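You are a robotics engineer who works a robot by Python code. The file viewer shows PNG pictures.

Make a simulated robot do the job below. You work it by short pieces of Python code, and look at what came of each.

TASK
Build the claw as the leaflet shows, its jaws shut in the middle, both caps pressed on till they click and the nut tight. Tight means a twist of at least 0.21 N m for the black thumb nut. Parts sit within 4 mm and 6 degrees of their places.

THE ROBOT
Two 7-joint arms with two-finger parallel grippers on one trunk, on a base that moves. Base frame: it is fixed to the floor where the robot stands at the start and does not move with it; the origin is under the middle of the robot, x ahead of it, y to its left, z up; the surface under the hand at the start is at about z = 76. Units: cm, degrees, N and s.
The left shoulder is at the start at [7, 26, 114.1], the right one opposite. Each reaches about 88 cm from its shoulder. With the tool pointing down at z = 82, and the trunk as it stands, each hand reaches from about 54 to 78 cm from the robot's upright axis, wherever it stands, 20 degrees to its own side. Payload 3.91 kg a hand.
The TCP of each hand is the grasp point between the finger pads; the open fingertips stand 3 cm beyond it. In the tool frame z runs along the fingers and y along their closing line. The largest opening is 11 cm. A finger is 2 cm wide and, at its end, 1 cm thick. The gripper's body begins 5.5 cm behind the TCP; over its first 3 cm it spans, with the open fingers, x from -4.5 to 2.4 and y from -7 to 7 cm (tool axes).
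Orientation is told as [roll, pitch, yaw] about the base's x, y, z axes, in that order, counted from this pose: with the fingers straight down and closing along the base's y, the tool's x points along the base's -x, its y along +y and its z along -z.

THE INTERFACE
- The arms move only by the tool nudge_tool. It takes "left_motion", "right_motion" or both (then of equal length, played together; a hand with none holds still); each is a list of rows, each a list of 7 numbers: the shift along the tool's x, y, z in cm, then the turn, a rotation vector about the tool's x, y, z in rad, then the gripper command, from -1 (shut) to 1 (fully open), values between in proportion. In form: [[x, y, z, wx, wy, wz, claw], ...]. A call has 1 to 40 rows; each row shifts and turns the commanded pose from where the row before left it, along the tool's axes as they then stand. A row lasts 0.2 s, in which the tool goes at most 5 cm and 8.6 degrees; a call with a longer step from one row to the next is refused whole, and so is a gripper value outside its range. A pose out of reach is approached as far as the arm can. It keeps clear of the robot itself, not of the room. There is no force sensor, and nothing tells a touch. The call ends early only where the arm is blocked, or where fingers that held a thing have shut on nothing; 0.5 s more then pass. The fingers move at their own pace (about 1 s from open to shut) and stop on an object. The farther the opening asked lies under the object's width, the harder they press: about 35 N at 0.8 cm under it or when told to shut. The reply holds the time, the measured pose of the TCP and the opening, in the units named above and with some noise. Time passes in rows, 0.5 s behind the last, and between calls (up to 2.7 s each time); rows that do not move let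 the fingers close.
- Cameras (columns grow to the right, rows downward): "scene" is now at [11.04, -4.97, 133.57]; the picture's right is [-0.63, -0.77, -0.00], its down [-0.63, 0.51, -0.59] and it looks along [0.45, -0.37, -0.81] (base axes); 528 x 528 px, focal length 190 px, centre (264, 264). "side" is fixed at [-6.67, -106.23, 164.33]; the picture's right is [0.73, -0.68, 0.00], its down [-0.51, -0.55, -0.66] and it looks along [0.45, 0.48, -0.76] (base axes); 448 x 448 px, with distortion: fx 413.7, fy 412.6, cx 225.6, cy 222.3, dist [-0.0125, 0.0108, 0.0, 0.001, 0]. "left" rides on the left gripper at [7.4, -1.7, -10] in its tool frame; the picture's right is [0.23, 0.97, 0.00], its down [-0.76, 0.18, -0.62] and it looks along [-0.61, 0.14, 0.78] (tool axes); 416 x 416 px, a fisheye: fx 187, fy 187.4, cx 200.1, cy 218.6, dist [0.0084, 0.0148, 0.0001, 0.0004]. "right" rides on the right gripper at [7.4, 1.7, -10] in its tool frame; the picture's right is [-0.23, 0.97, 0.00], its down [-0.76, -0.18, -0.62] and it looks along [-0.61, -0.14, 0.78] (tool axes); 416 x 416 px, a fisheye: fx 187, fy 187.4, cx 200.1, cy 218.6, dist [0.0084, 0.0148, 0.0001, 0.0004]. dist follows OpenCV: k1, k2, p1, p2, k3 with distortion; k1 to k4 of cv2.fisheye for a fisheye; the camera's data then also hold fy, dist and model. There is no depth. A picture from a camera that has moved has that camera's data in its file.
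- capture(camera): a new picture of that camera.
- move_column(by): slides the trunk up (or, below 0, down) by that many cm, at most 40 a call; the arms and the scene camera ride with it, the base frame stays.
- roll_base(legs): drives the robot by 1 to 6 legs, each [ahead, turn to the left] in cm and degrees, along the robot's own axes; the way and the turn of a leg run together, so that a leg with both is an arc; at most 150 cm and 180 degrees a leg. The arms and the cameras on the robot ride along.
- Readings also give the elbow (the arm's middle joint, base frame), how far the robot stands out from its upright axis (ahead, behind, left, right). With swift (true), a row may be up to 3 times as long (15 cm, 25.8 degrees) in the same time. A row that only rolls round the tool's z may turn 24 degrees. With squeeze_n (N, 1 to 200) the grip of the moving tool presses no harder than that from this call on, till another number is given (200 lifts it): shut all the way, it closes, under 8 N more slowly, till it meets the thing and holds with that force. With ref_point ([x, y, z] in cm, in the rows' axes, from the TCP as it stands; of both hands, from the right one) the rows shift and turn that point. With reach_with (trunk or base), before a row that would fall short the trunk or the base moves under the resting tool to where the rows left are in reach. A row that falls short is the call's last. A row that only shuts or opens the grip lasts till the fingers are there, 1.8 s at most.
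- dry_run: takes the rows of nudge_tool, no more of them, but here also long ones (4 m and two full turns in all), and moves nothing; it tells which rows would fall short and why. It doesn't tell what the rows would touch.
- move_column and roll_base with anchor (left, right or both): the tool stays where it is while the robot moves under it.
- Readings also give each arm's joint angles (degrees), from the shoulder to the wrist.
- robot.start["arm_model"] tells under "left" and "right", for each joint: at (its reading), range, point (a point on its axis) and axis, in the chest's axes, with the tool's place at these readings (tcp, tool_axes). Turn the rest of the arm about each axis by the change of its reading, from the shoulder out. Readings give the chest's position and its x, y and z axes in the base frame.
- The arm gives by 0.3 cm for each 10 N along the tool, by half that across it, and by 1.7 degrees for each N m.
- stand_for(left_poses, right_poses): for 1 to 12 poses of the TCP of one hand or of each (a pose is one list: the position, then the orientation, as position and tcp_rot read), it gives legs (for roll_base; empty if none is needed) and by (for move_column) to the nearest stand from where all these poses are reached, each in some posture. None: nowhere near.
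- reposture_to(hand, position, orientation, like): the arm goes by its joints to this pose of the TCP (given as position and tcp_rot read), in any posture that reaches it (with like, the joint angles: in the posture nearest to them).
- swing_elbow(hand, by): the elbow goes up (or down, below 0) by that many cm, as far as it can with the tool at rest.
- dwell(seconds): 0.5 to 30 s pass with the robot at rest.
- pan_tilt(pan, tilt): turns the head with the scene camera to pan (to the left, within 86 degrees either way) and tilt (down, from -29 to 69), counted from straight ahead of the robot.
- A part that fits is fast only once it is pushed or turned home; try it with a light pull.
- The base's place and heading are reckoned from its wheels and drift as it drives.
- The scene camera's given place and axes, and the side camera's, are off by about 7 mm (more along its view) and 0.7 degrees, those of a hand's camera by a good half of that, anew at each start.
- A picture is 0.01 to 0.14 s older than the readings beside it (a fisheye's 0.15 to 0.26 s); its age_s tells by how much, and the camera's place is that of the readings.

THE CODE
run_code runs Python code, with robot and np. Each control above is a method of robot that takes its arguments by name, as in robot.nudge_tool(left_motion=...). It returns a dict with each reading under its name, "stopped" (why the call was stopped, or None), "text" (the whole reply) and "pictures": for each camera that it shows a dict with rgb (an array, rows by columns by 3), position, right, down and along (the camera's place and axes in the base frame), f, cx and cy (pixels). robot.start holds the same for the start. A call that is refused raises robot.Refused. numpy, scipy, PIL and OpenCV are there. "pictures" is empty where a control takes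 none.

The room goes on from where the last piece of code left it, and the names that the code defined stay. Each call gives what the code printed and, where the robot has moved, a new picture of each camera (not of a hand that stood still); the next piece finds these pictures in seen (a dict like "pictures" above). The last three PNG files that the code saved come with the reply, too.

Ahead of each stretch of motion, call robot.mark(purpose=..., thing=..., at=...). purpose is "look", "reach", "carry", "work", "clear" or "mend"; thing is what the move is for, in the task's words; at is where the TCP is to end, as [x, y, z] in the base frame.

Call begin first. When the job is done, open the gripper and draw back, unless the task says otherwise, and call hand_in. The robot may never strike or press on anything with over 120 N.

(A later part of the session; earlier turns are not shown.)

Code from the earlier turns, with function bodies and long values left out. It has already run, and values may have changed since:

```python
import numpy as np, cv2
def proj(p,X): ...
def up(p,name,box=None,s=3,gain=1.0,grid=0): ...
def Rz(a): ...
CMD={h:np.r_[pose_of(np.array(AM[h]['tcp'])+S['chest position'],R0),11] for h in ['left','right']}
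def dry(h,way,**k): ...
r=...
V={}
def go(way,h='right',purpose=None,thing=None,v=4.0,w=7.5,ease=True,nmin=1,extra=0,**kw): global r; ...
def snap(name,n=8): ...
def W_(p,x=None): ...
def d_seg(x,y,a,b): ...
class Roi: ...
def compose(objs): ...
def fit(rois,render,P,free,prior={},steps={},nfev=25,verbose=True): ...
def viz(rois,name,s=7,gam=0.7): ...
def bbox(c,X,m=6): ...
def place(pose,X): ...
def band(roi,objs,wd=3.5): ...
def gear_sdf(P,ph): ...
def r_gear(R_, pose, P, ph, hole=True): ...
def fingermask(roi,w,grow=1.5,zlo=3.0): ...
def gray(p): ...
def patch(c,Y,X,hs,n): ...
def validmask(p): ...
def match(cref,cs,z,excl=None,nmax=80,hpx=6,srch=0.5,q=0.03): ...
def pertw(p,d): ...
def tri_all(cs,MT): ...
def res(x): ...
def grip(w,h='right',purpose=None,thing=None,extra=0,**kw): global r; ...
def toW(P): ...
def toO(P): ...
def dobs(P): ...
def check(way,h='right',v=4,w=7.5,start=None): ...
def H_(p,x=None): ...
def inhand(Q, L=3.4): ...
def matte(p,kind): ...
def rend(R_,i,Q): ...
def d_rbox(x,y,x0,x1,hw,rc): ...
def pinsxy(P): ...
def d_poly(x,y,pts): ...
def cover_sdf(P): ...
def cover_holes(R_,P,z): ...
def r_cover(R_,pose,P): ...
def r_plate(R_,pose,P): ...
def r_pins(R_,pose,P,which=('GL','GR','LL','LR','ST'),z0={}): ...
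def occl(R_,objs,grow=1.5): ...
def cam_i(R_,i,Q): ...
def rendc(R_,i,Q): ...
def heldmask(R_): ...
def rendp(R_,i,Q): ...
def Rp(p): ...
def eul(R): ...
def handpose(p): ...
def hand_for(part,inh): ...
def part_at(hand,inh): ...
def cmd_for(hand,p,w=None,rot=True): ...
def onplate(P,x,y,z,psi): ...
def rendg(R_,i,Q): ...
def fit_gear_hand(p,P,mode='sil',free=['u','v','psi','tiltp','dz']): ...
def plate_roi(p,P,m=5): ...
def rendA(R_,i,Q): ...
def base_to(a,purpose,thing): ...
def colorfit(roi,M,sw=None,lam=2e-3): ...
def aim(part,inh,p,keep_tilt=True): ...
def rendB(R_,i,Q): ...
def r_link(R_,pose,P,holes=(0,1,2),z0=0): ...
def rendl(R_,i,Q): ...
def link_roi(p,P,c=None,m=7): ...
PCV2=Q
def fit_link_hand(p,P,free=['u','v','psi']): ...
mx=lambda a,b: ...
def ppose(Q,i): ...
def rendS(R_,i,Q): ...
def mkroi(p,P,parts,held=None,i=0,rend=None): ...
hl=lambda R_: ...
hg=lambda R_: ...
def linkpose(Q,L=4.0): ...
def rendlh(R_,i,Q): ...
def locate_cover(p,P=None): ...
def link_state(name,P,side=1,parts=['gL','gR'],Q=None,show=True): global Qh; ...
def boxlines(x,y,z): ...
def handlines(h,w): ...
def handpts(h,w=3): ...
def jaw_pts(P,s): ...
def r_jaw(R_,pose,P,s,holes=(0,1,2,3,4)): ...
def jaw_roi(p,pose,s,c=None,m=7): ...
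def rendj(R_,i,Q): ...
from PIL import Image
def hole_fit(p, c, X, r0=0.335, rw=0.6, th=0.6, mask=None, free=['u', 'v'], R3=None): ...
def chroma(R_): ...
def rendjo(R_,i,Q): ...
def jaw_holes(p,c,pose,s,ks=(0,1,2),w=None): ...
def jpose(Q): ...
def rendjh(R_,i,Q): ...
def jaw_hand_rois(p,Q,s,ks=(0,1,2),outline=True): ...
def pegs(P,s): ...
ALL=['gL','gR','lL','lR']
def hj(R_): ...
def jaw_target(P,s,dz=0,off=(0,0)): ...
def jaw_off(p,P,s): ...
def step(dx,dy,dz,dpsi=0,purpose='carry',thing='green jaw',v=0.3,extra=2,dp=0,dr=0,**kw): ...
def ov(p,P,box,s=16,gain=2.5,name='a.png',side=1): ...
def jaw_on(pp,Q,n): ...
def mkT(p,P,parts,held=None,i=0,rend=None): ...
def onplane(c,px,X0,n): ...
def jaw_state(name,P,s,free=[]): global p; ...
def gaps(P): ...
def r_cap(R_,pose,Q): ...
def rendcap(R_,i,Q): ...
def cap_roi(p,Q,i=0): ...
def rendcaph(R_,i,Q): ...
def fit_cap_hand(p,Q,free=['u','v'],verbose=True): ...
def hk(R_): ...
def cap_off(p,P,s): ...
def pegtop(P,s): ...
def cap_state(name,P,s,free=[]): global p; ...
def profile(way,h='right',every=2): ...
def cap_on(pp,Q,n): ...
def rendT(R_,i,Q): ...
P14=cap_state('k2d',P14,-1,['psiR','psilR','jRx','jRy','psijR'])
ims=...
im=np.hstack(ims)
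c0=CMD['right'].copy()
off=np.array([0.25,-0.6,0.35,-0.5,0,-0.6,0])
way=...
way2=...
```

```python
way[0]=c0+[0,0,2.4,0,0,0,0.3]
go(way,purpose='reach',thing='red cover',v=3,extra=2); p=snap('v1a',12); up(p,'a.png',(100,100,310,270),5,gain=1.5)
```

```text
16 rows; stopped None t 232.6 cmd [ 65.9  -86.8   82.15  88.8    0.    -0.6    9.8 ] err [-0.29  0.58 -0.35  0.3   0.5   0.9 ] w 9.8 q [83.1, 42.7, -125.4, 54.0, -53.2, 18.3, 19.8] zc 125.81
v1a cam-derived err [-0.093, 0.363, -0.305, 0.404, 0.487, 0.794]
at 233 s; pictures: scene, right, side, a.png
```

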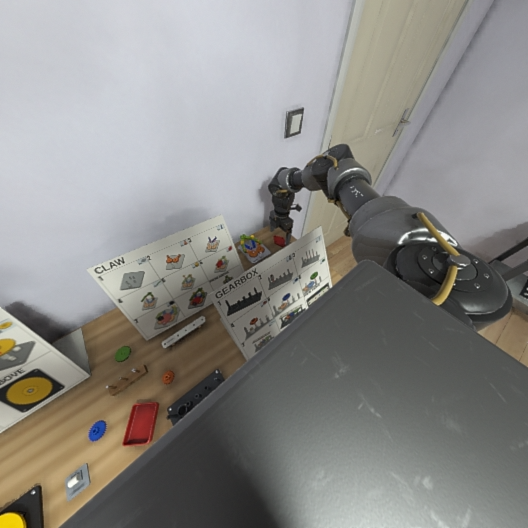

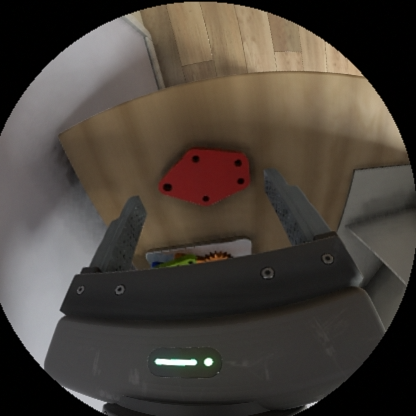

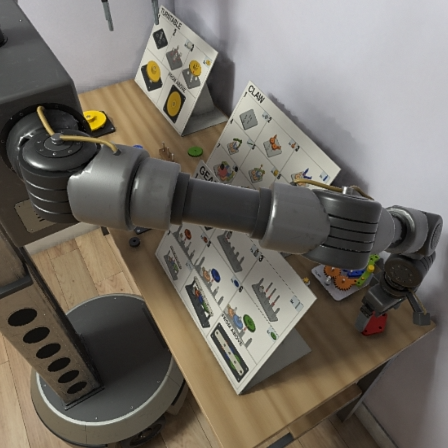

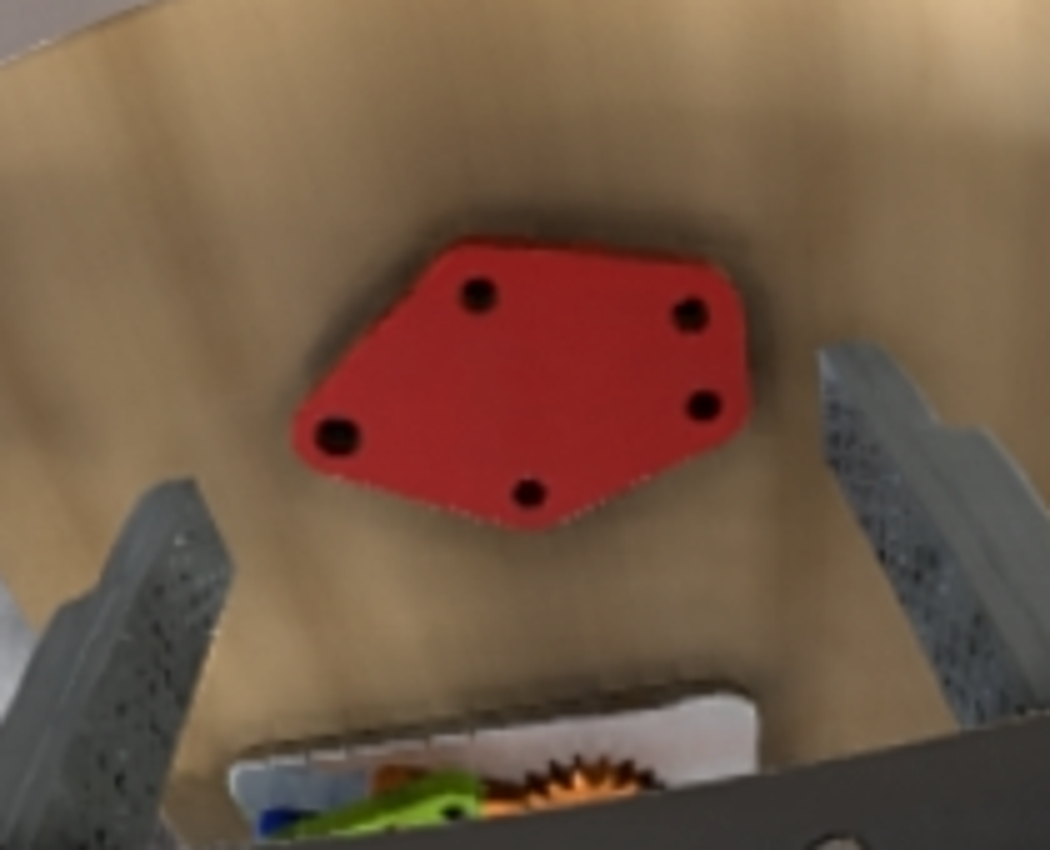

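```python
CV=dict(gy=2.0,lx=3.4,ly=0.9,sx=3.1,cr=0.85,chr=0.32,chs=0.43,cth=0.65)
def rendcv(R_,i,Q): R_.setcam(R_.cf(R_.p)); return r_cover(R_,jpose(Q),Q)
def cv_roi(p,Q,cf,w=None,holes=False):
    R_=Roi(p,bbox(cf(p),place(jpose(Q),[[x,y,z] for x,y in[(-4,0),(-3.3,.9),(-3.3,-.9),(0,2.9),(0,-2.9),(4.3,1.6),(4.3,-1.6)] for z in(0,-.7)]),7)); R_.cf=cf; o=rendcv(R_,0,Q)
    R_.w=band(R_,[o[0][2:]] if holes else o,3.5)*fingermask(R_,w or p['w'],2); return R_
Q=dict(CV,u=65.9,v=-86.3,z=76.7,psi=179.3,tiltp=0,tiltr=0)
for it in range(3):
    R_=cv_roi(p,Q,W_); Q=fit([R_],rendcv,Q,['u','v','psi']+(['z'] if it==2 else []))
R1=cv_roi(p,Q,W_,holes=True); Q2=fit([R1],rendcv,Q,['u','v','psi','z','chr','chs']); viz([R_,R1],'a.png',7); print(handpose(p))
g_=place(jpose(Q2),[0.15,0,0])
t=cmd_for([g_[0],g_[1],79.1,Q2['psi']-90,0,0],p,9.2); print(t)
```

```text
cost 108 u=65.785(0.013) v=-86.393(0.012) psi=179.349(0.267)
cost 111 u=65.786(0.013) v=-86.393(0.012) psi=179.349(0.265)
cost 111 u=65.786(0.014) v=-86.393(0.029) psi=179.350(0.266) z=76.700(0.054)
cost 35 u=65.789(0.015) v=-86.390(0.038) psi=179.353(0.273) z=76.704(0.070) chr=0.305(0.013) chs=0.406(0.021)
[ 65.81 -86.44  81.85  89.2    0.49   0.19]
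[ 65.73 -86.75  79.4   88.95  -0.49  -0.79   9.2 ]
at 233 s; pictures: a.png
```

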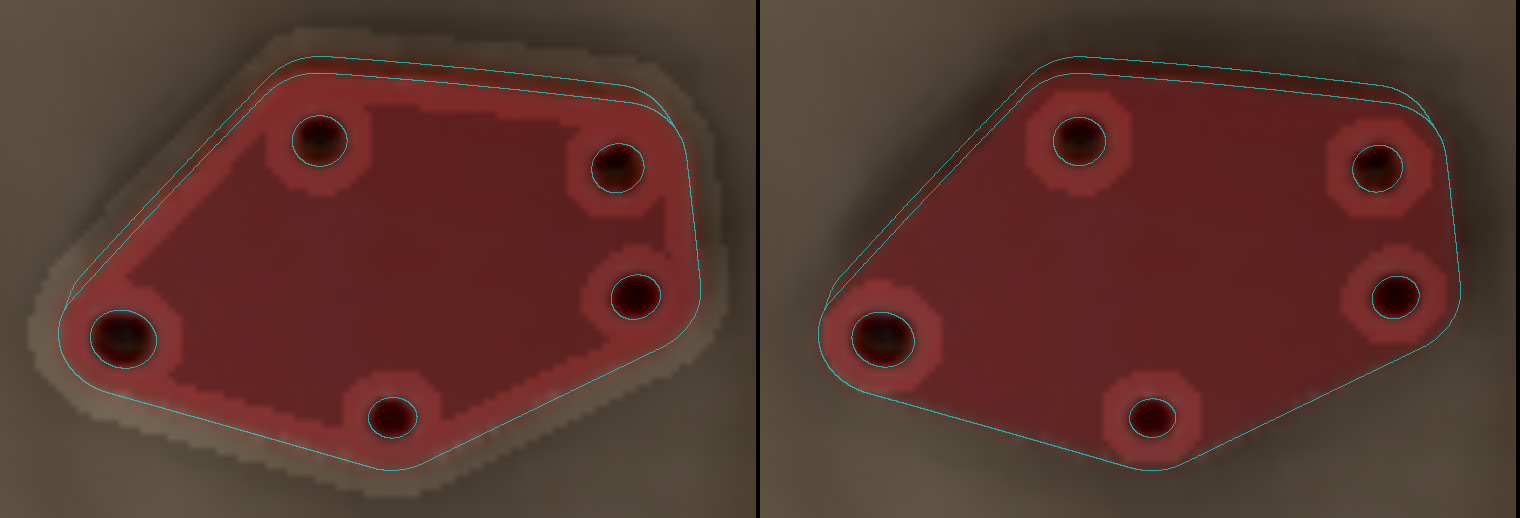

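```python
t[2]-=0.03
go([t+[0,0,1,0,0,0,0.3],t],purpose='reach',thing='red cover',v=1.0,extra=2); p=snap('v1b',10)
QV=dict(CV,chr=0.31,chs=0.42,u=0,v=-0.15,z=-2.37,psi=90,tiltp=0,tiltr=0)
for it in range(3):
    R_=cv_roi(p,QV,H_); QV=fit([R_],rendcv,QV,['u','v','psi']+(['z'] if it==2 else []))
print(handpose(p)); up(p,'a.png',(100,120,310,260),5,gain=1.5)
```

```text
7 rows; stopped None t 234.1 cmd [ 65.73 -86.75  79.37  88.95  -0.49  -0.79   9.2 ] err [-0.21  0.48 -0.38  0.85  0.29  0.99] w 9.19 q [79.2, 40.7, -125.3, 50.3, -50.7, 18.4, 19.3] zc 125.81
v1b cam-derived err [-0.137, 0.35, -0.23, 0.712, 0.428, 1.088]
cost 145 u=0.004(0.010) v=-0.176(0.011) psi=89.698(0.236)
cost 144 u=0.004(0.010) v=-0.176(0.011) psi=89.698(0.236)
cost 135 u=-0.031(0.024) v=-0.175(0.011) psi=89.676(0.233) z=-2.310(0.038)
[ 65.6  -86.4   79.14  89.66  -0.06   0.29]
at 234 s; pictures: scene, right, side, a.png
```

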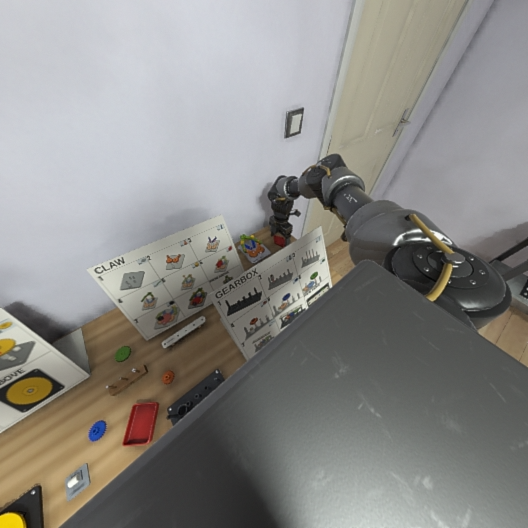

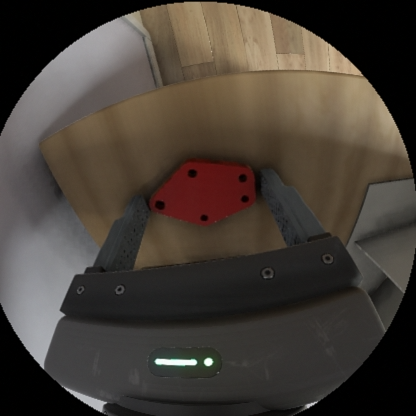

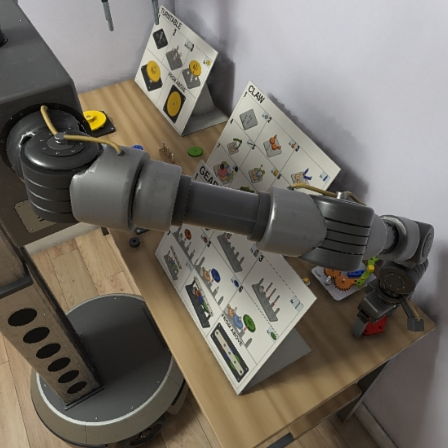

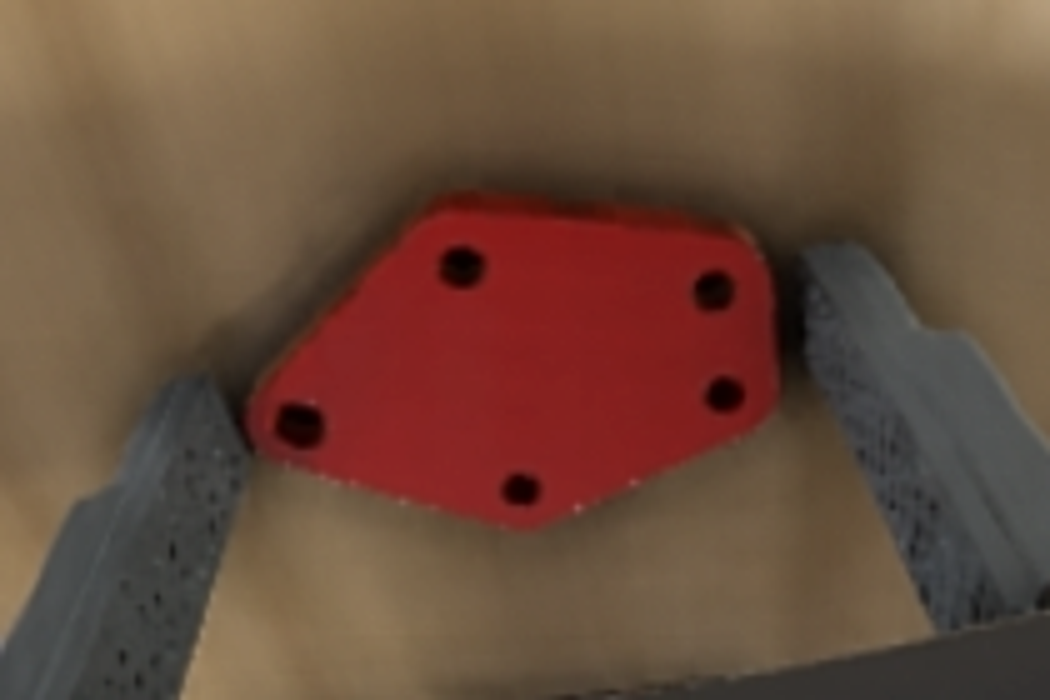

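```python
grip(0,purpose='reach',thing='red cover',squeeze_n=25)
p=snap('v1c',8); R_=cv_roi(p,QV,H_); QV=fit([R_],rendcv,QV,['u','v','psi','z']); h_=handpose(p); print(h_)
if 7.8<r['right_grip_width']<8.4:
    inh=jpose(QV); inh[3:]=eul(Rp(h_).T@Rp([0,0,0,h_[3]+QV['psi'],0,0])); QV.update(tiltp=inh[4],tiltr=inh[5])
    hf=hand_for(np.array([66.37,-72.72,76.72+2.8+0.8+0.9,-2.25,0,0]),inh); hf[3]%=360; print(hf)
    t=np.r_[hf+[0.15,-0.55,0.3,-0.4,0.4,0.5],0]; c0=CMD['right'].copy()
    way=[c0+[0,0,2.2,0,0,0,0],[65.9,-84.5,84.5,125,-0.3,-0.5,0],[66.2,-79,85.5,195,0,0,0],t+[0,-0.6,0.8,-10,0,0,0],t]
    if check(way,w=8):
        go(way,purpose='carry',thing='red cover',v=2.5,w=8,extra=3); p=snap('v2a',12); up(p,'a.png',(90,80,330,270),4.5,gain=1.6)
```

```text
grip 8.1 None 235.1 [-0.26  0.53 -0.15  0.85  0.29  0.89]
v1c cam-derived err [-0.132, 0.506, -0.214, 0.704, 0.461, 1.003]
cost 121 u=-0.051(0.029) v=-0.123(0.014) psi=89.694(0.261) z=-2.276(0.047)
[ 65.6  -86.25  79.16  89.65  -0.03   0.21]
[ 66.48 -72.78  83.5  268.06  -0.03   0.21]
arm (np.float64(7.4), 'claw', [67.0, -73.0, 84.0]) hand (np.float64(2.7), 'claw', [67.0, -73.0, 84.0]) q [  94.   33. -139.   76.  -44.   13. -131.] (23, 'every row is in reach')
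28 rows; stopped None t 240.8 cmd [ 66.63 -73.33  83.8  267.66   0.37   0.71   0.  ] err [-0.24  0.64 -0.25  0.54 -0.37 -0.71] w 8.1 q [88.0, 36.3, -125.4, 72.9, -54.4, 8.4, -138.1] zc 126.02
v2a cam-derived err [-0.132, 0.743, -0.234, 0.575, -0.266, -0.654]
at 241 s; pictures: scene, right, side, a.png
```

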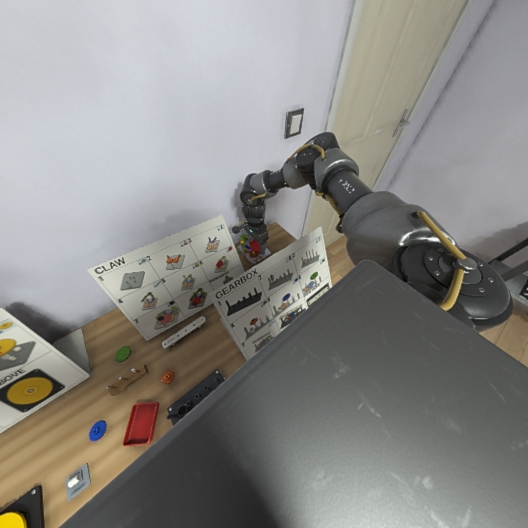

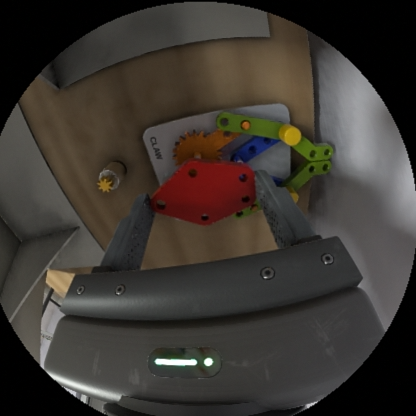

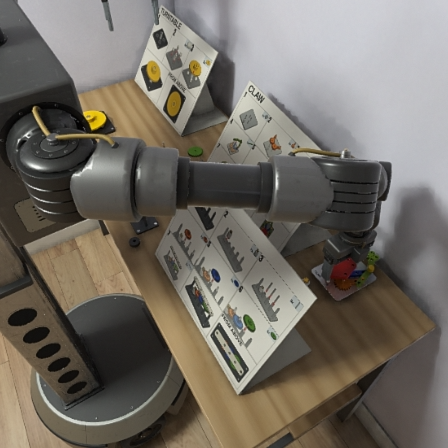

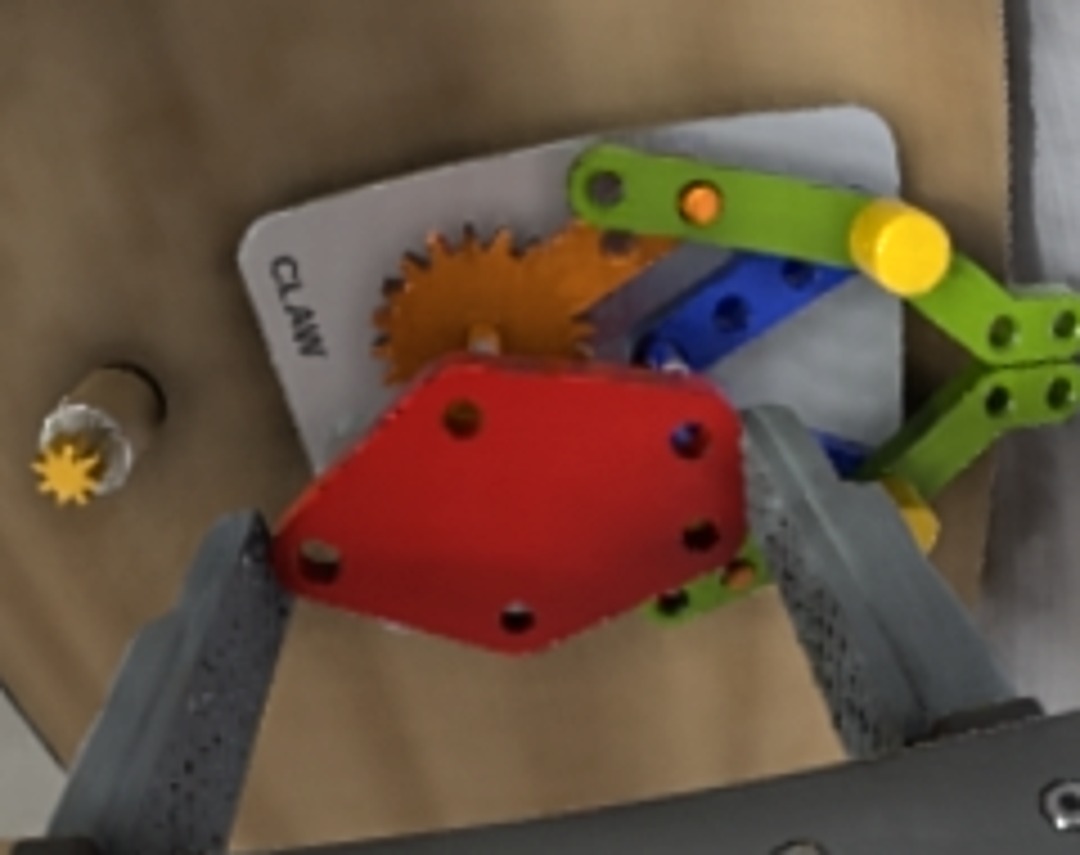

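```python
PARTS=ALL+['jL','jR','kL','kR']
def hv(R_): return r_cover(R_,jpose(QV),dict(QV,cth=0.8))
print({k:round(float(QV[k]),3) for k in('u','v','z','psi','tiltp','tiltr')})
R_=cv_roi(p,QV,H_); Qa=fit([R_],rendcv,QV,['u','v','psi']); R1=cv_roi(p,QV,H_,holes=True); Qb=fit([R1],rendcv,QV,['u','v','psi']);Qc=fit([R_],rendcv,QV,['u','v','psi','z','tiltp','tiltr'])
R2=cv_roi(V['v1c'],QV,H_,holes=True); fit([R2],rendcv,QV,['u','v','psi','z']); viz([R_,R1],'b.png',6)
P=dict(P14)
for it in range(4):
    R_=mkT(p,P,PARTS,hv); P=fit([R_],rendT,P,['u','v','z','psi'],verbose=it==3)
FL=['psiL','psilL','gLx','gLy','lLx','lLy','jLx','jLy','psijL','kLx','kLy','jRx','jRy','psijR']
P15=fit([R_],rendT,P,['u','v','z','psi']+FL,prior={k:(P[k],0.03 if not k.startswith('psi') else 0.5) for k in FL}); viz([R_],'a.png',6); gaps(P15)
def cover_off(p,P,Q=None):
    cp=part_at(handpose(p),jpose(Q or QV)); Rh=Rz(P['psi']).T; o=[]
    for (x,y),h in[((-3.1,0),2.8),((0,2),1.8),((0,-2),1.8),((3.4,0),1.8)]:
        o.append(np.round(Rh@(cp[:3]+Rp(cp)@[x,y,-0.8]-onplate(P,x,y,h,0)[:3]),3).tolist())
    print('plate xy: stud',o[0],'gL',o[1],'gR',o[2],'links',o[3],'dpsi %.2f'%((cp[3]-P['psi']+180)%360-180),'tilt',cp[4:])
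cover_off(p,P); cover_off(p,P15)
```

```text
{'u': -0.051, 'v': -0.123, 'z': -2.276, 'psi': 89.694, 'tiltp': -0.208, 'tiltr': -0.027}
cost 442 u=-0.076(0.012) v=-0.121(0.017) psi=89.453(0.322)
cost 123 u=-0.039(0.020) v=-0.129(0.020) psi=89.652(0.393)
cost 435 u=-0.057(0.042) v=-0.130(0.020) psi=89.798(0.539) z=-2.303(0.075) tiltp=0.412(0.824) tiltr=0.265(0.893)
cost 52 u=-0.053(0.039) v=-0.123(0.016) psi=89.647(0.284) z=-2.263(0.062)
cost 1448 u=66.604(0.007) v=-72.580(0.008) z=76.787(0.014) psi=-2.420(0.063)
cost 1308 u=66.603(0.009) v=-72.572(0.009) z=76.773(0.018) psi=-2.452(0.098) psiL=25.746(0.256) psilL=26.283(0.389) gLx=-0.016(0.015) gLy=-0.036(0.013) lLx=0.012(0.023) lLy=-0.013(0.020) jLx=4.243(0.017) jLy=4.075(0.014) psijL=-17.230(0.173) kLx=7.712(0.015) kLy=3.003(0.016) jRx=4.319(0.020) jRy=-4.026(0.022) psijR=17.419(0.226)
left face y [np.float64(0.09), np.float64(0.11)] right face y [np.float64(-0.02), np.float64(-0.04)]
plate xy: stud [-0.226, 0.017, 0.907] gL [-0.239, 0.036, 1.894] gR [-0.214, 0.036, 1.904] links [-0.227, 0.057, 1.89] dpsi 0.35 tilt [-0.15 -0.13]
plate xy: stud [-0.225, 0.008, 0.921] gL [-0.238, 0.029, 1.908] gR [-0.212, 0.029, 1.918] links [-0.225, 0.051, 1.904] dpsi 0.38 tilt [-0.15 -0.13]
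at 241 s; pictures: b.png, a.png
```

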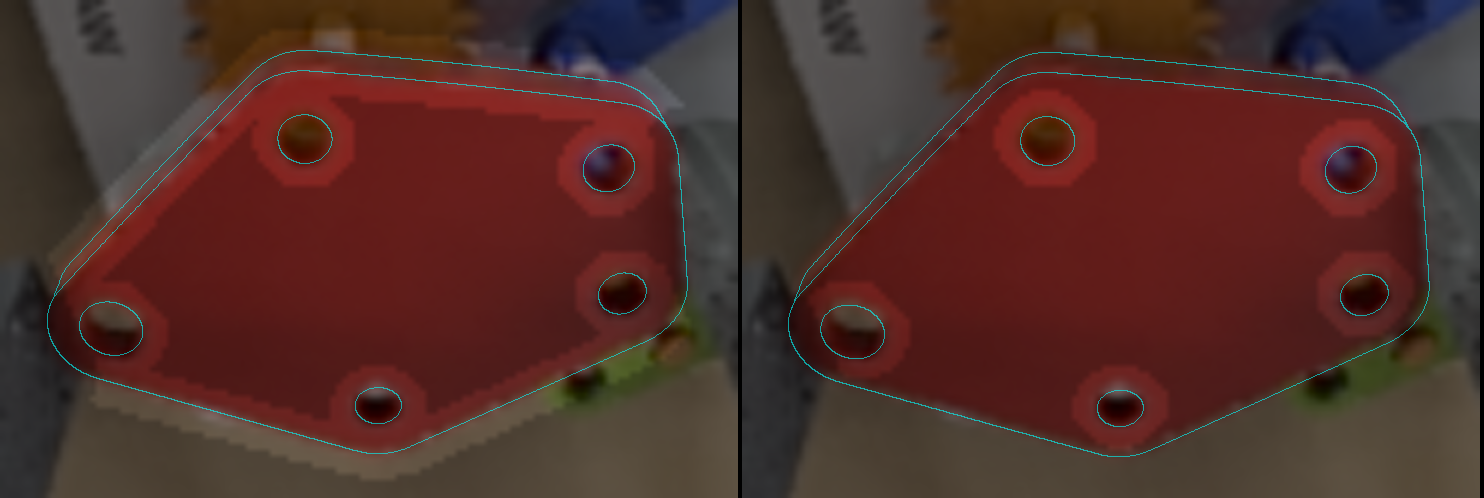

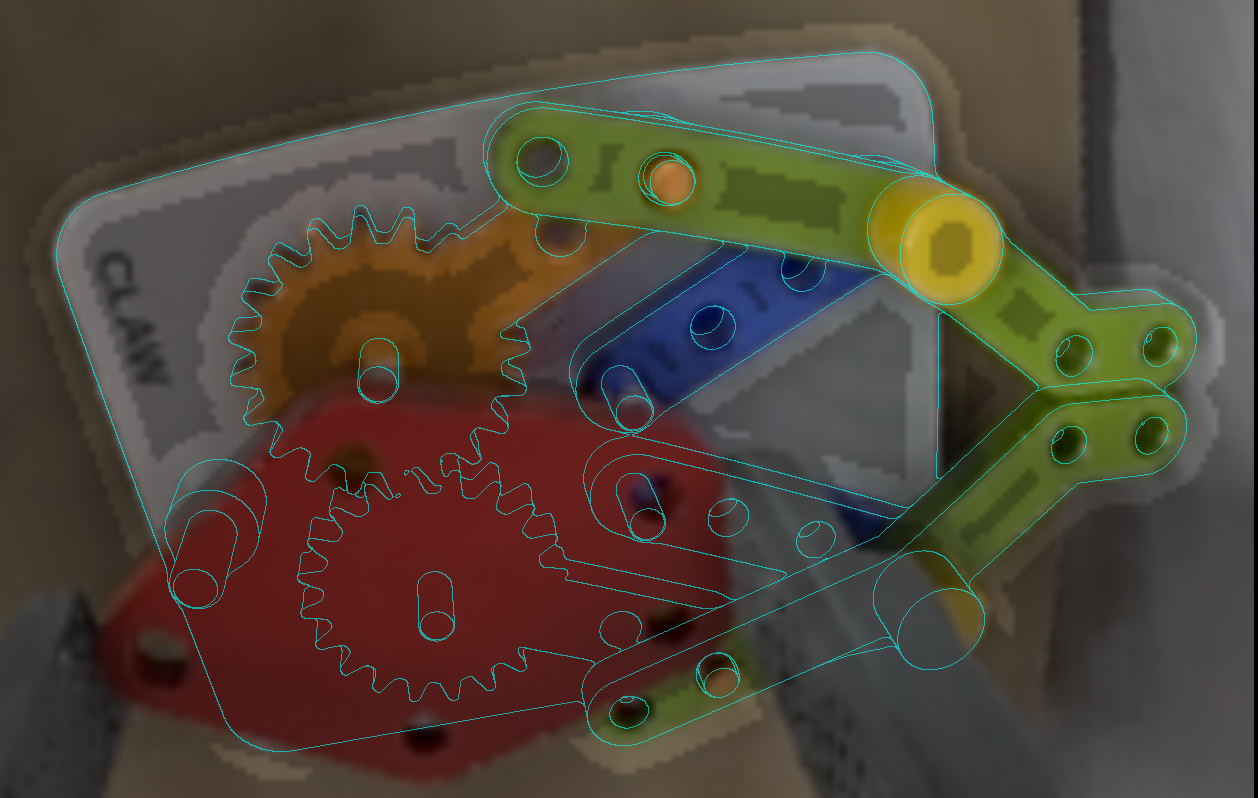

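```python
QV.update(u=-0.05,v=-0.124,z=-2.28,psi=89.67)
def stepw(du,dv,dz,dpsi=0,purpose='carry',thing='red cover',v=0.3,extra=2,dp=0,dr=0,**kw):
    c=CMD['right'].copy(); c[:3]+=[du,dv,dz]; c[3]+=dpsi; c[4]+=dp; c[5]+=dr; go([c],purpose=purpose,thing=thing,v=v,extra=extra,ease=False,**kw)
def ovc(p,P,box=(140,150,265,232),s=9,gain=2.2,name='a.png'):
    im=np.clip(p['rgb'].astype(float)*gain,0,255).astype(np.uint8)[box[1]:box[3],box[0]:box[2]]; im=cv2.resize(im,None,fx=s,fy=s,interpolation=cv2.INTER_CUBIC); im0=im.copy()
    a=np.linspace(0,2*np.pi,40); ci=np.c_[np.cos(a),np.sin(a),0*a]
    def dr(c,X,col): cv2.polylines(im,[np.round((proj(c,X)-box[:2]+0.5)*s).astype(np.int32)],False,col,1,cv2.LINE_AA)
    for x,y,h,rp,rh in[(-3.1,0,2.8,.38,.43),(0,2,1.8,.275,.32),(0,-2,1.8,.275,.32),(3.4,.9,1.8,.275,.32),(3.4,-.9,1.8,.275,.32)]:
        dr(W_(p),onplate(P,x,y,h,0)[:3]+ci*rp,(255,255,0))
        for z in(0,-.8): dr(H_(p),place(jpose(QV),ci*rh+[x,y,z]),(0,255,255))
    Image.fromarray(np.vstack([im0,im])).save(name)
def cover_state(name,P):
    global p
    p=snap(name,12)
    for it in range(2):
        R_=mkT(p,P,PARTS,hv); P=fit([R_],rendT,P,['u','v','z','psi'],verbose=it==1)
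    cover_off(p,P); ovc(p,P); return P
stepw(0.18,-0.02,-0.75,dpsi=-0.3,dp=0.1,dr=0.1)
P15=cover_state('v2b',P15)
```

```text
5 rows; stopped None t 241.9 cmd [ 66.81 -73.35  83.05 267.36   0.47   0.81   0.  ] err [-0.17  0.69 -0.2   0.64 -0.37 -0.81] w 8.1 q [87.1, 35.7, -125.5, 71.4, -53.7, 8.7, -138.6] zc 126.02
v2b cam-derived err [-0.219, 0.784, -0.164, 0.692, -0.298, -0.817]
cost 1498 u=66.496(0.006) v=-72.520(0.007) z=76.780(0.012) psi=-2.467(0.055)
plate xy: stud [-0.028, -0.009, 0.234] gL [-0.034, 0.001, 1.215] gR [-0.021, 0.001, 1.23] links [-0.028, 0.012, 1.21] dpsi 0.18 tilt [-0.22 -0.2 ]
at 242 s; pictures: scene, right, side, a.png
```

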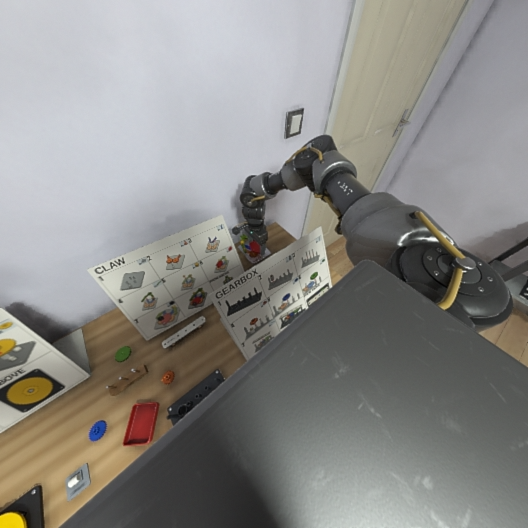

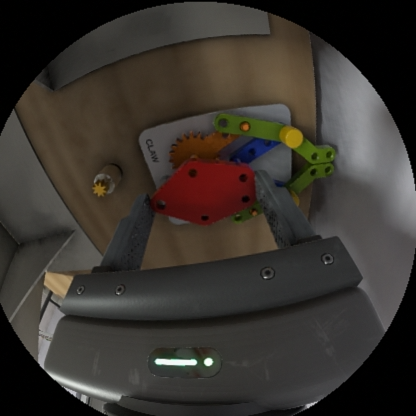

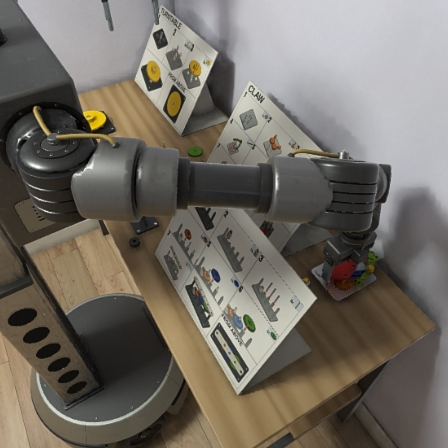

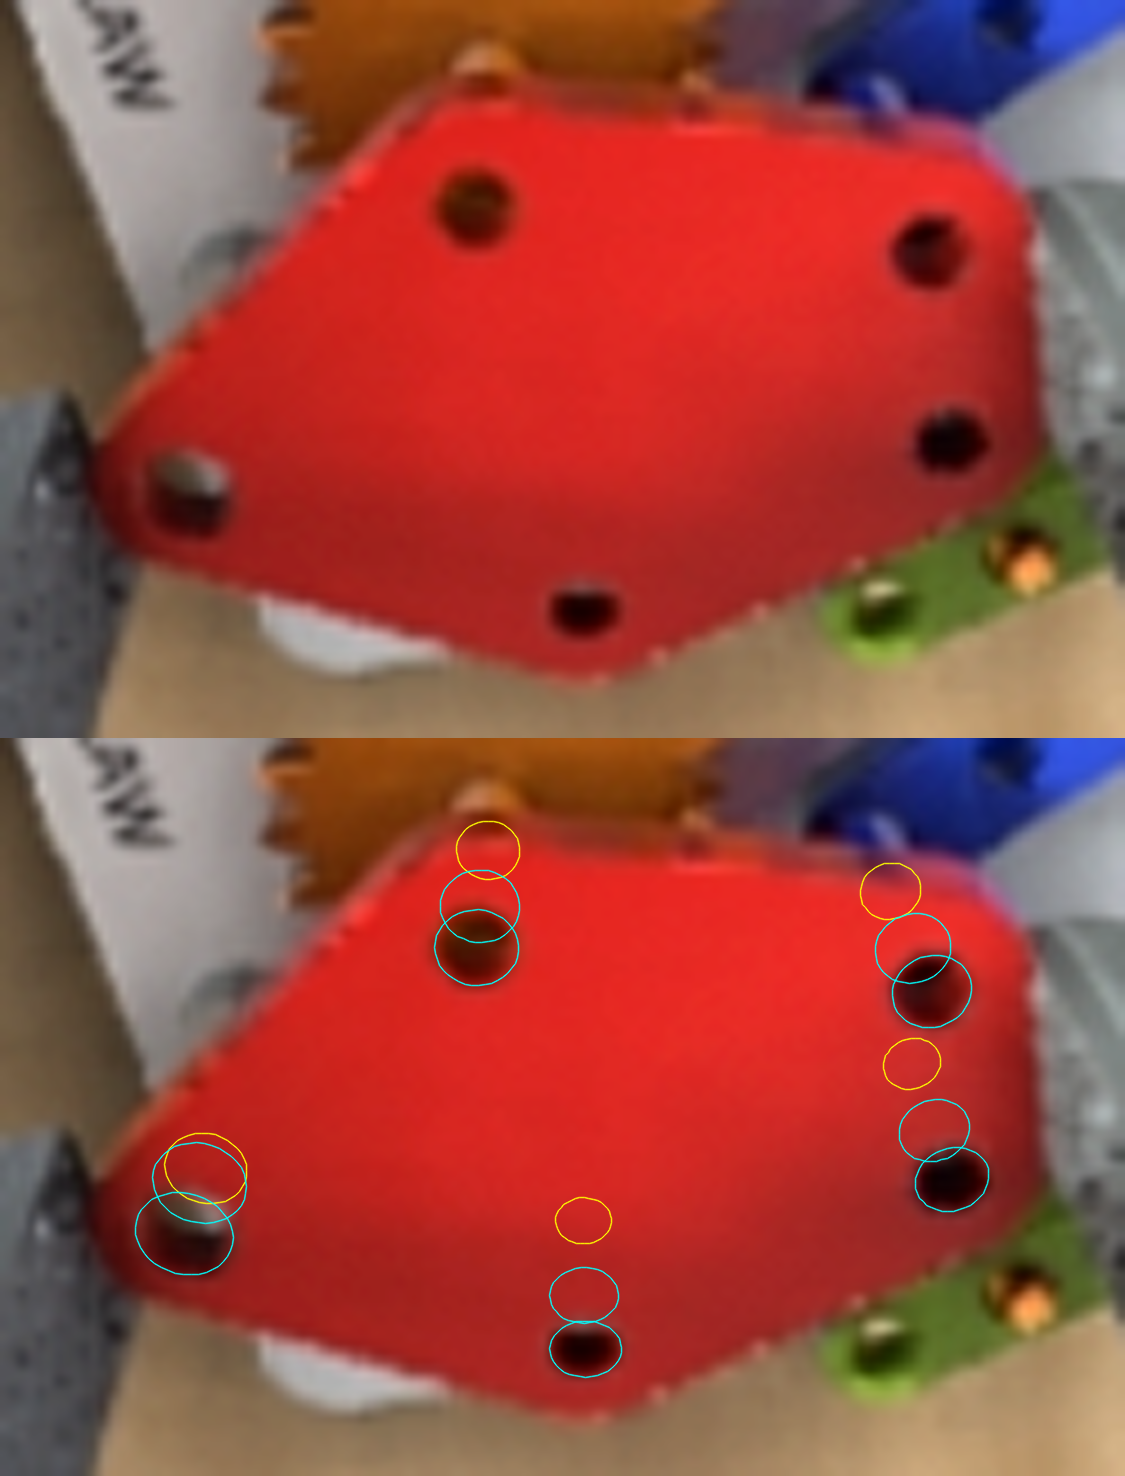

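```python
stepw(0.02,0.0,-0.55,v=0.11)
P15=cover_state('v2c',P15)
```

```text
8 rows; stopped None t 243.6 cmd [ 66.83 -73.35  82.5  267.36   0.47   0.81   0.  ] err [-0.18  0.65 -0.2   0.64 -0.37 -0.81] w 8.1 q [86.5, 35.4, -125.6, 70.8, -53.3, 8.7, -138.8] zc 126.02
v2c cam-derived err [-0.24, 0.847, -0.176, 0.679, -0.311, -0.806]
cost 1535 u=66.520(0.006) v=-72.447(0.006) z=76.773(0.011) psi=-2.469(0.052)
plate xy: stud [-0.052, -0.018, -0.322] gL [-0.058, -0.009, 0.661] gR [-0.046, -0.009, 0.674] links [-0.052, 0.002, 0.655] dpsi 0.17 tilt [-0.21 -0.19]
at 244 s; pictures: scene, right, side, a.png
```

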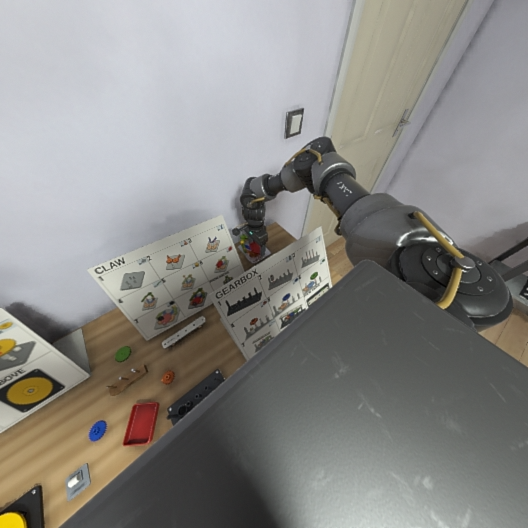

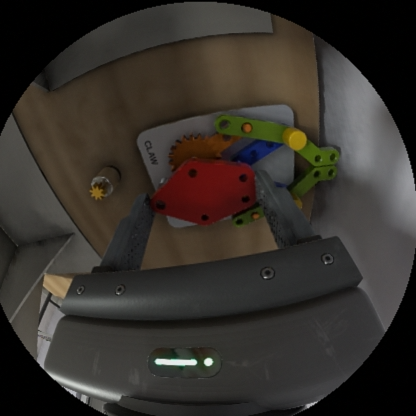

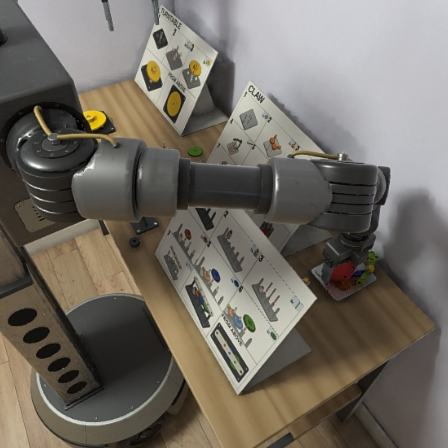

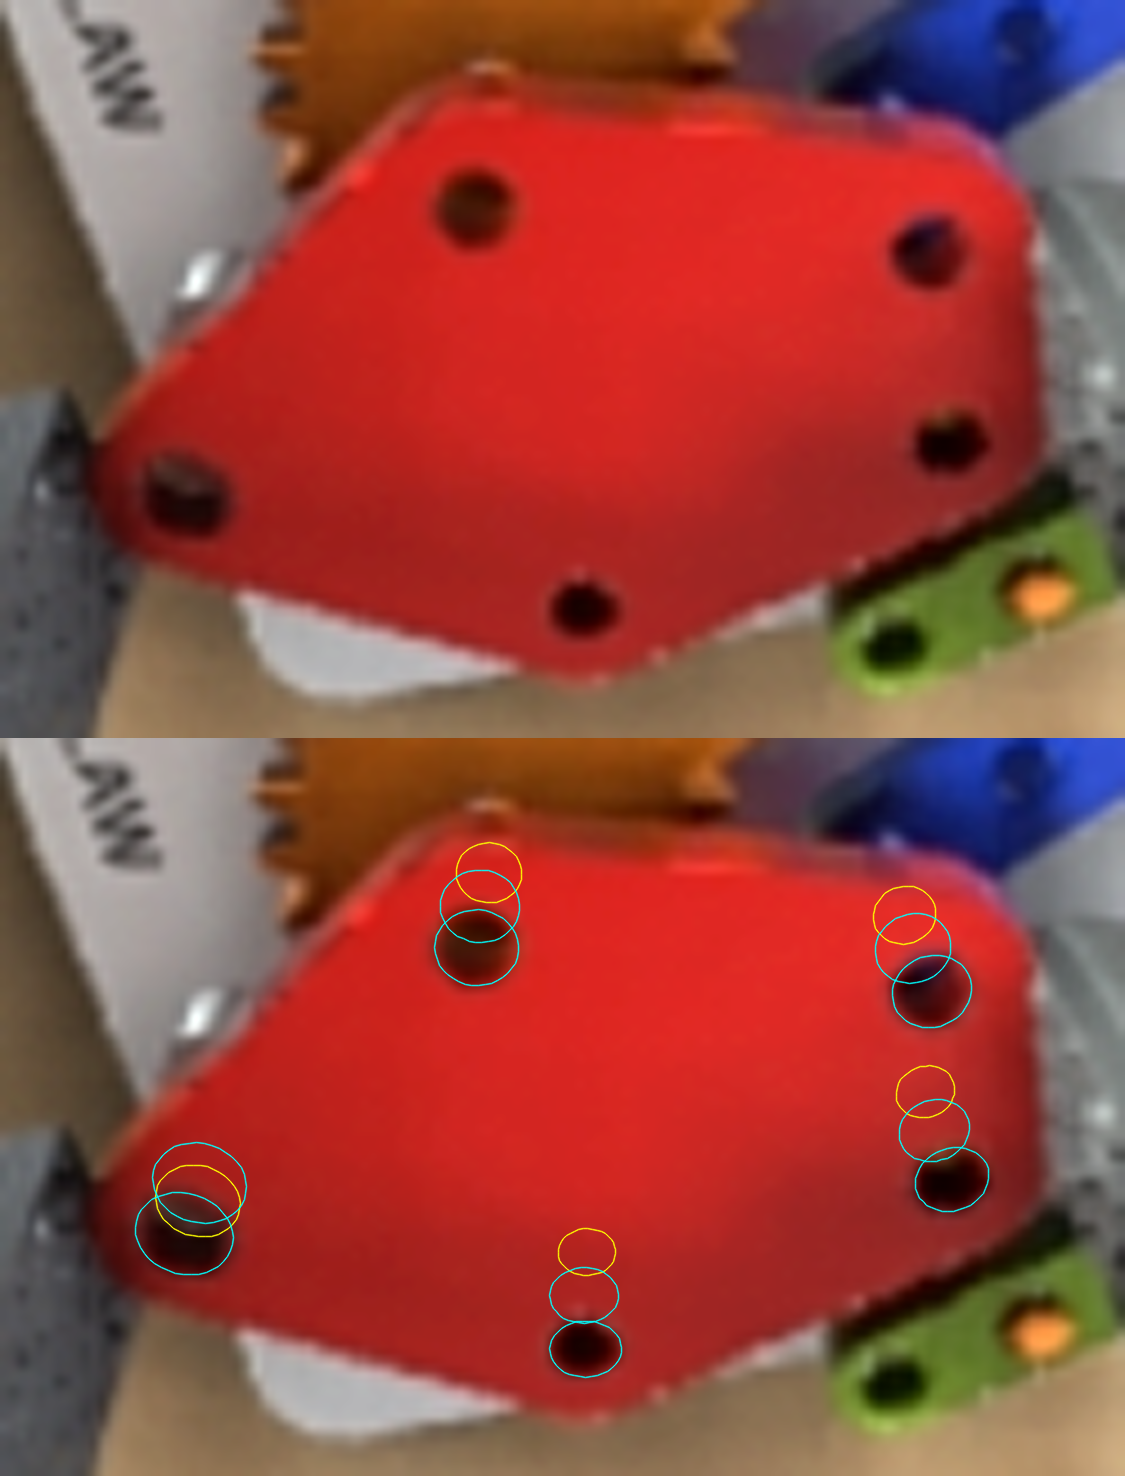

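```python
stepw(0.04,0.0,-0.56,v=0.15)
P15=cover_state('v2d',P15)
```

```text
6 rows; stopped None t 244.9 cmd [ 66.87 -73.35  81.94 267.36   0.47   0.81   0.  ] err [-0.25  0.44 -0.23  0.64 -0.37 -0.81] w 8.1 q [85.7, 35.0, -125.7, 69.7, -52.7, 8.9, -139.2] zc 126.02
v2d cam-derived err [-0.139, 0.751, -0.157, 0.818, -0.262, -0.894]
cost 1633 u=66.573(0.005) v=-72.495(0.006) z=76.809(0.010) psi=-2.391(0.048)
plate xy: stud [0.033, -0.069, -0.894] gL [0.024, -0.056, 0.081] gR [0.041, -0.056, 0.098] links [0.032, -0.042, 0.072] dpsi 0.23 tilt [-0.29 -0.24]
at 245 s; pictures: scene, right, side, a.png
```

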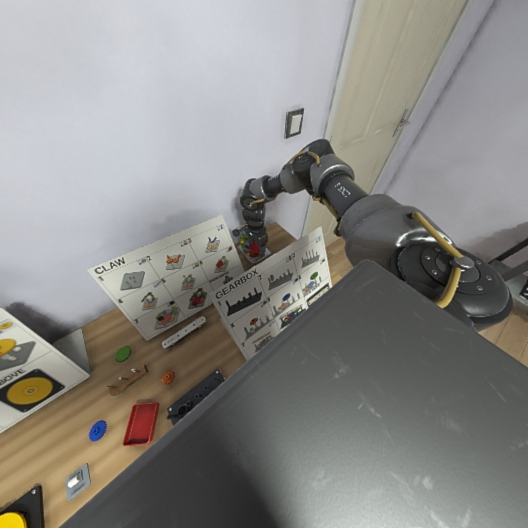

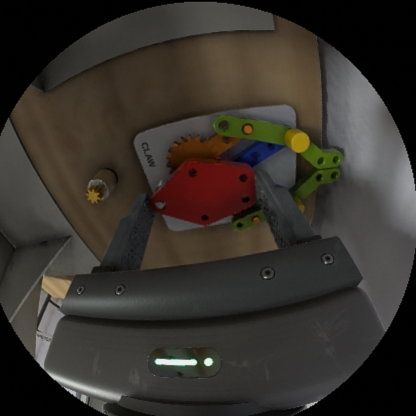

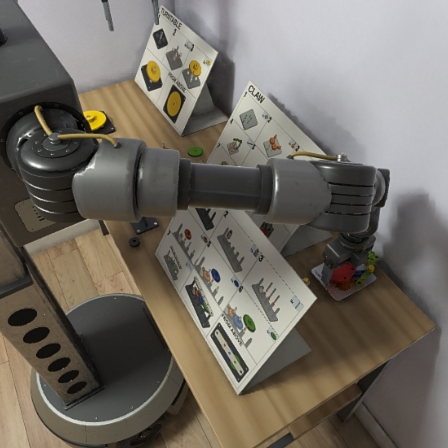

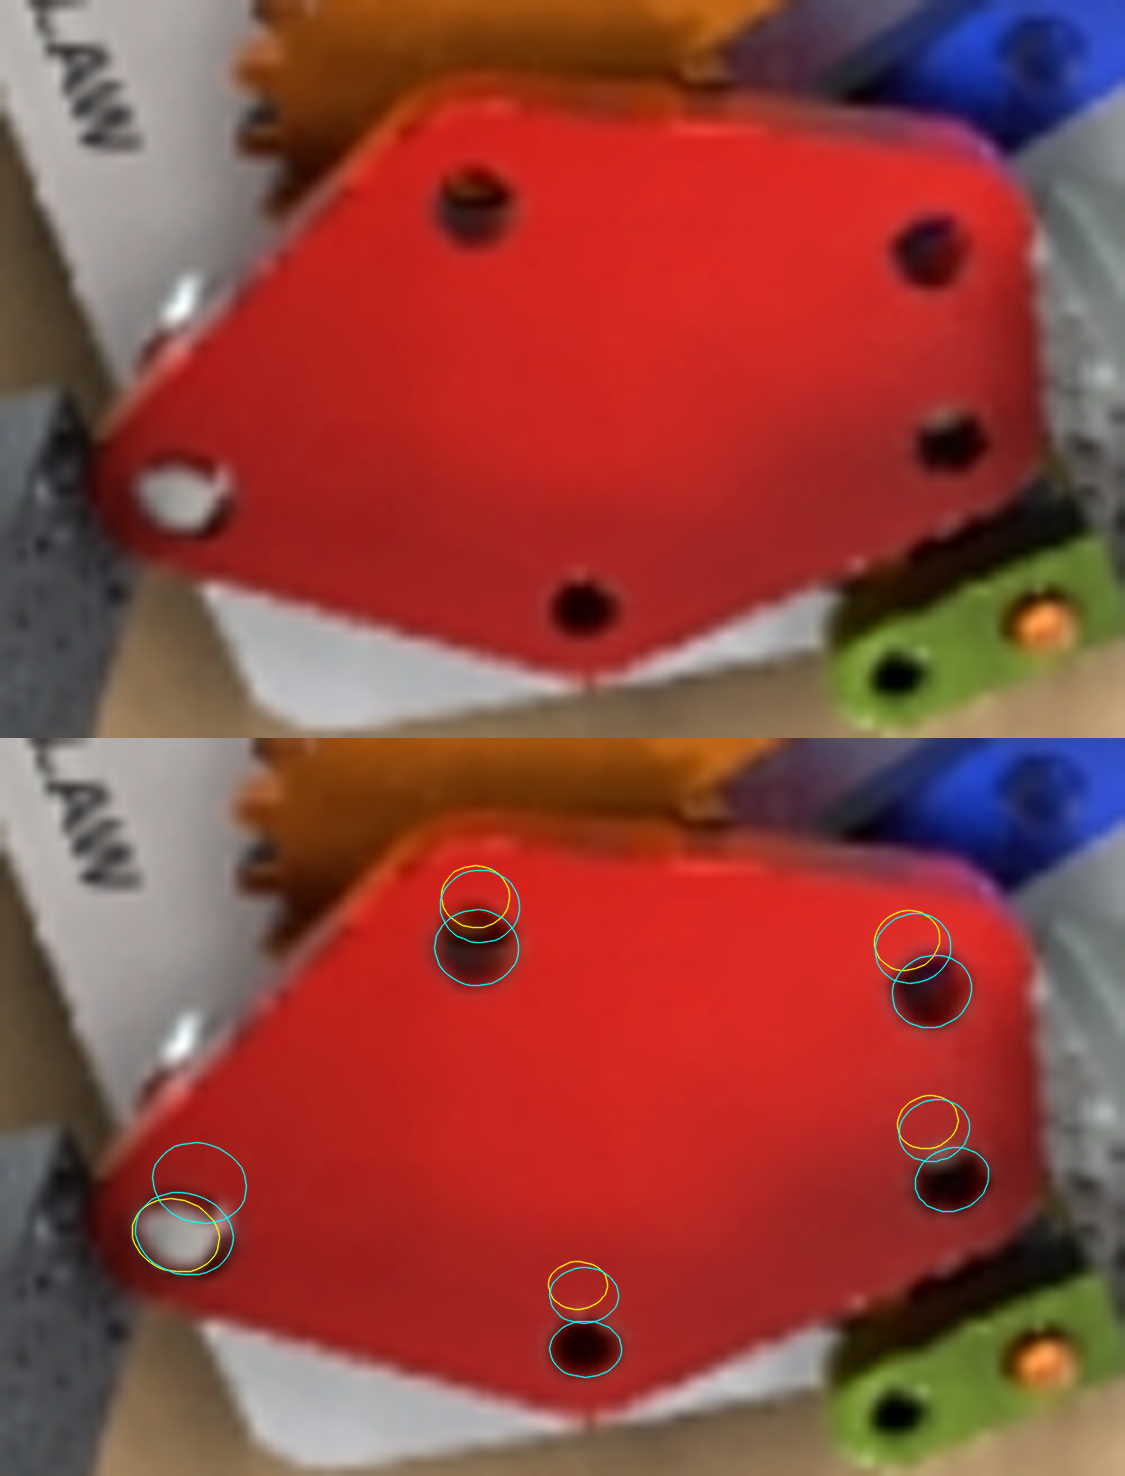

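```python
c=CMD['right']+[-0.005,0.025,-0.03,0,0,0,0]; c2=c+[0,0,-0.35,0,0,0,0]
go([c],purpose='carry',thing='red cover',ease=False,extra=1)
P15=cover_state('v2e',P15)
```

```text
2 rows; stopped None t 245.4 cmd [ 66.87 -73.32  81.91 267.36   0.47   0.81   0.  ] err [-0.37  0.62 -0.39  0.64 -0.27 -0.81] w 8.1 q [85.7, 35.0, -125.7, 69.9, -52.7, 8.7, -139.0] zc 126.02
v2e cam-derived err [-0.208, 0.821, -0.158, 0.825, -0.332, -0.815]
cost 1616 u=66.501(0.005) v=-72.401(0.006) z=76.814(0.010) psi=-2.362(0.049)
plate xy: stud [0.035, -0.063, -0.934] gL [0.028, -0.052, 0.048] gR [0.042, -0.052, 0.06] links [0.035, -0.039, 0.041] dpsi 0.21 tilt [-0.21 -0.17]
at 245 s; pictures: scene, side, a.png
```

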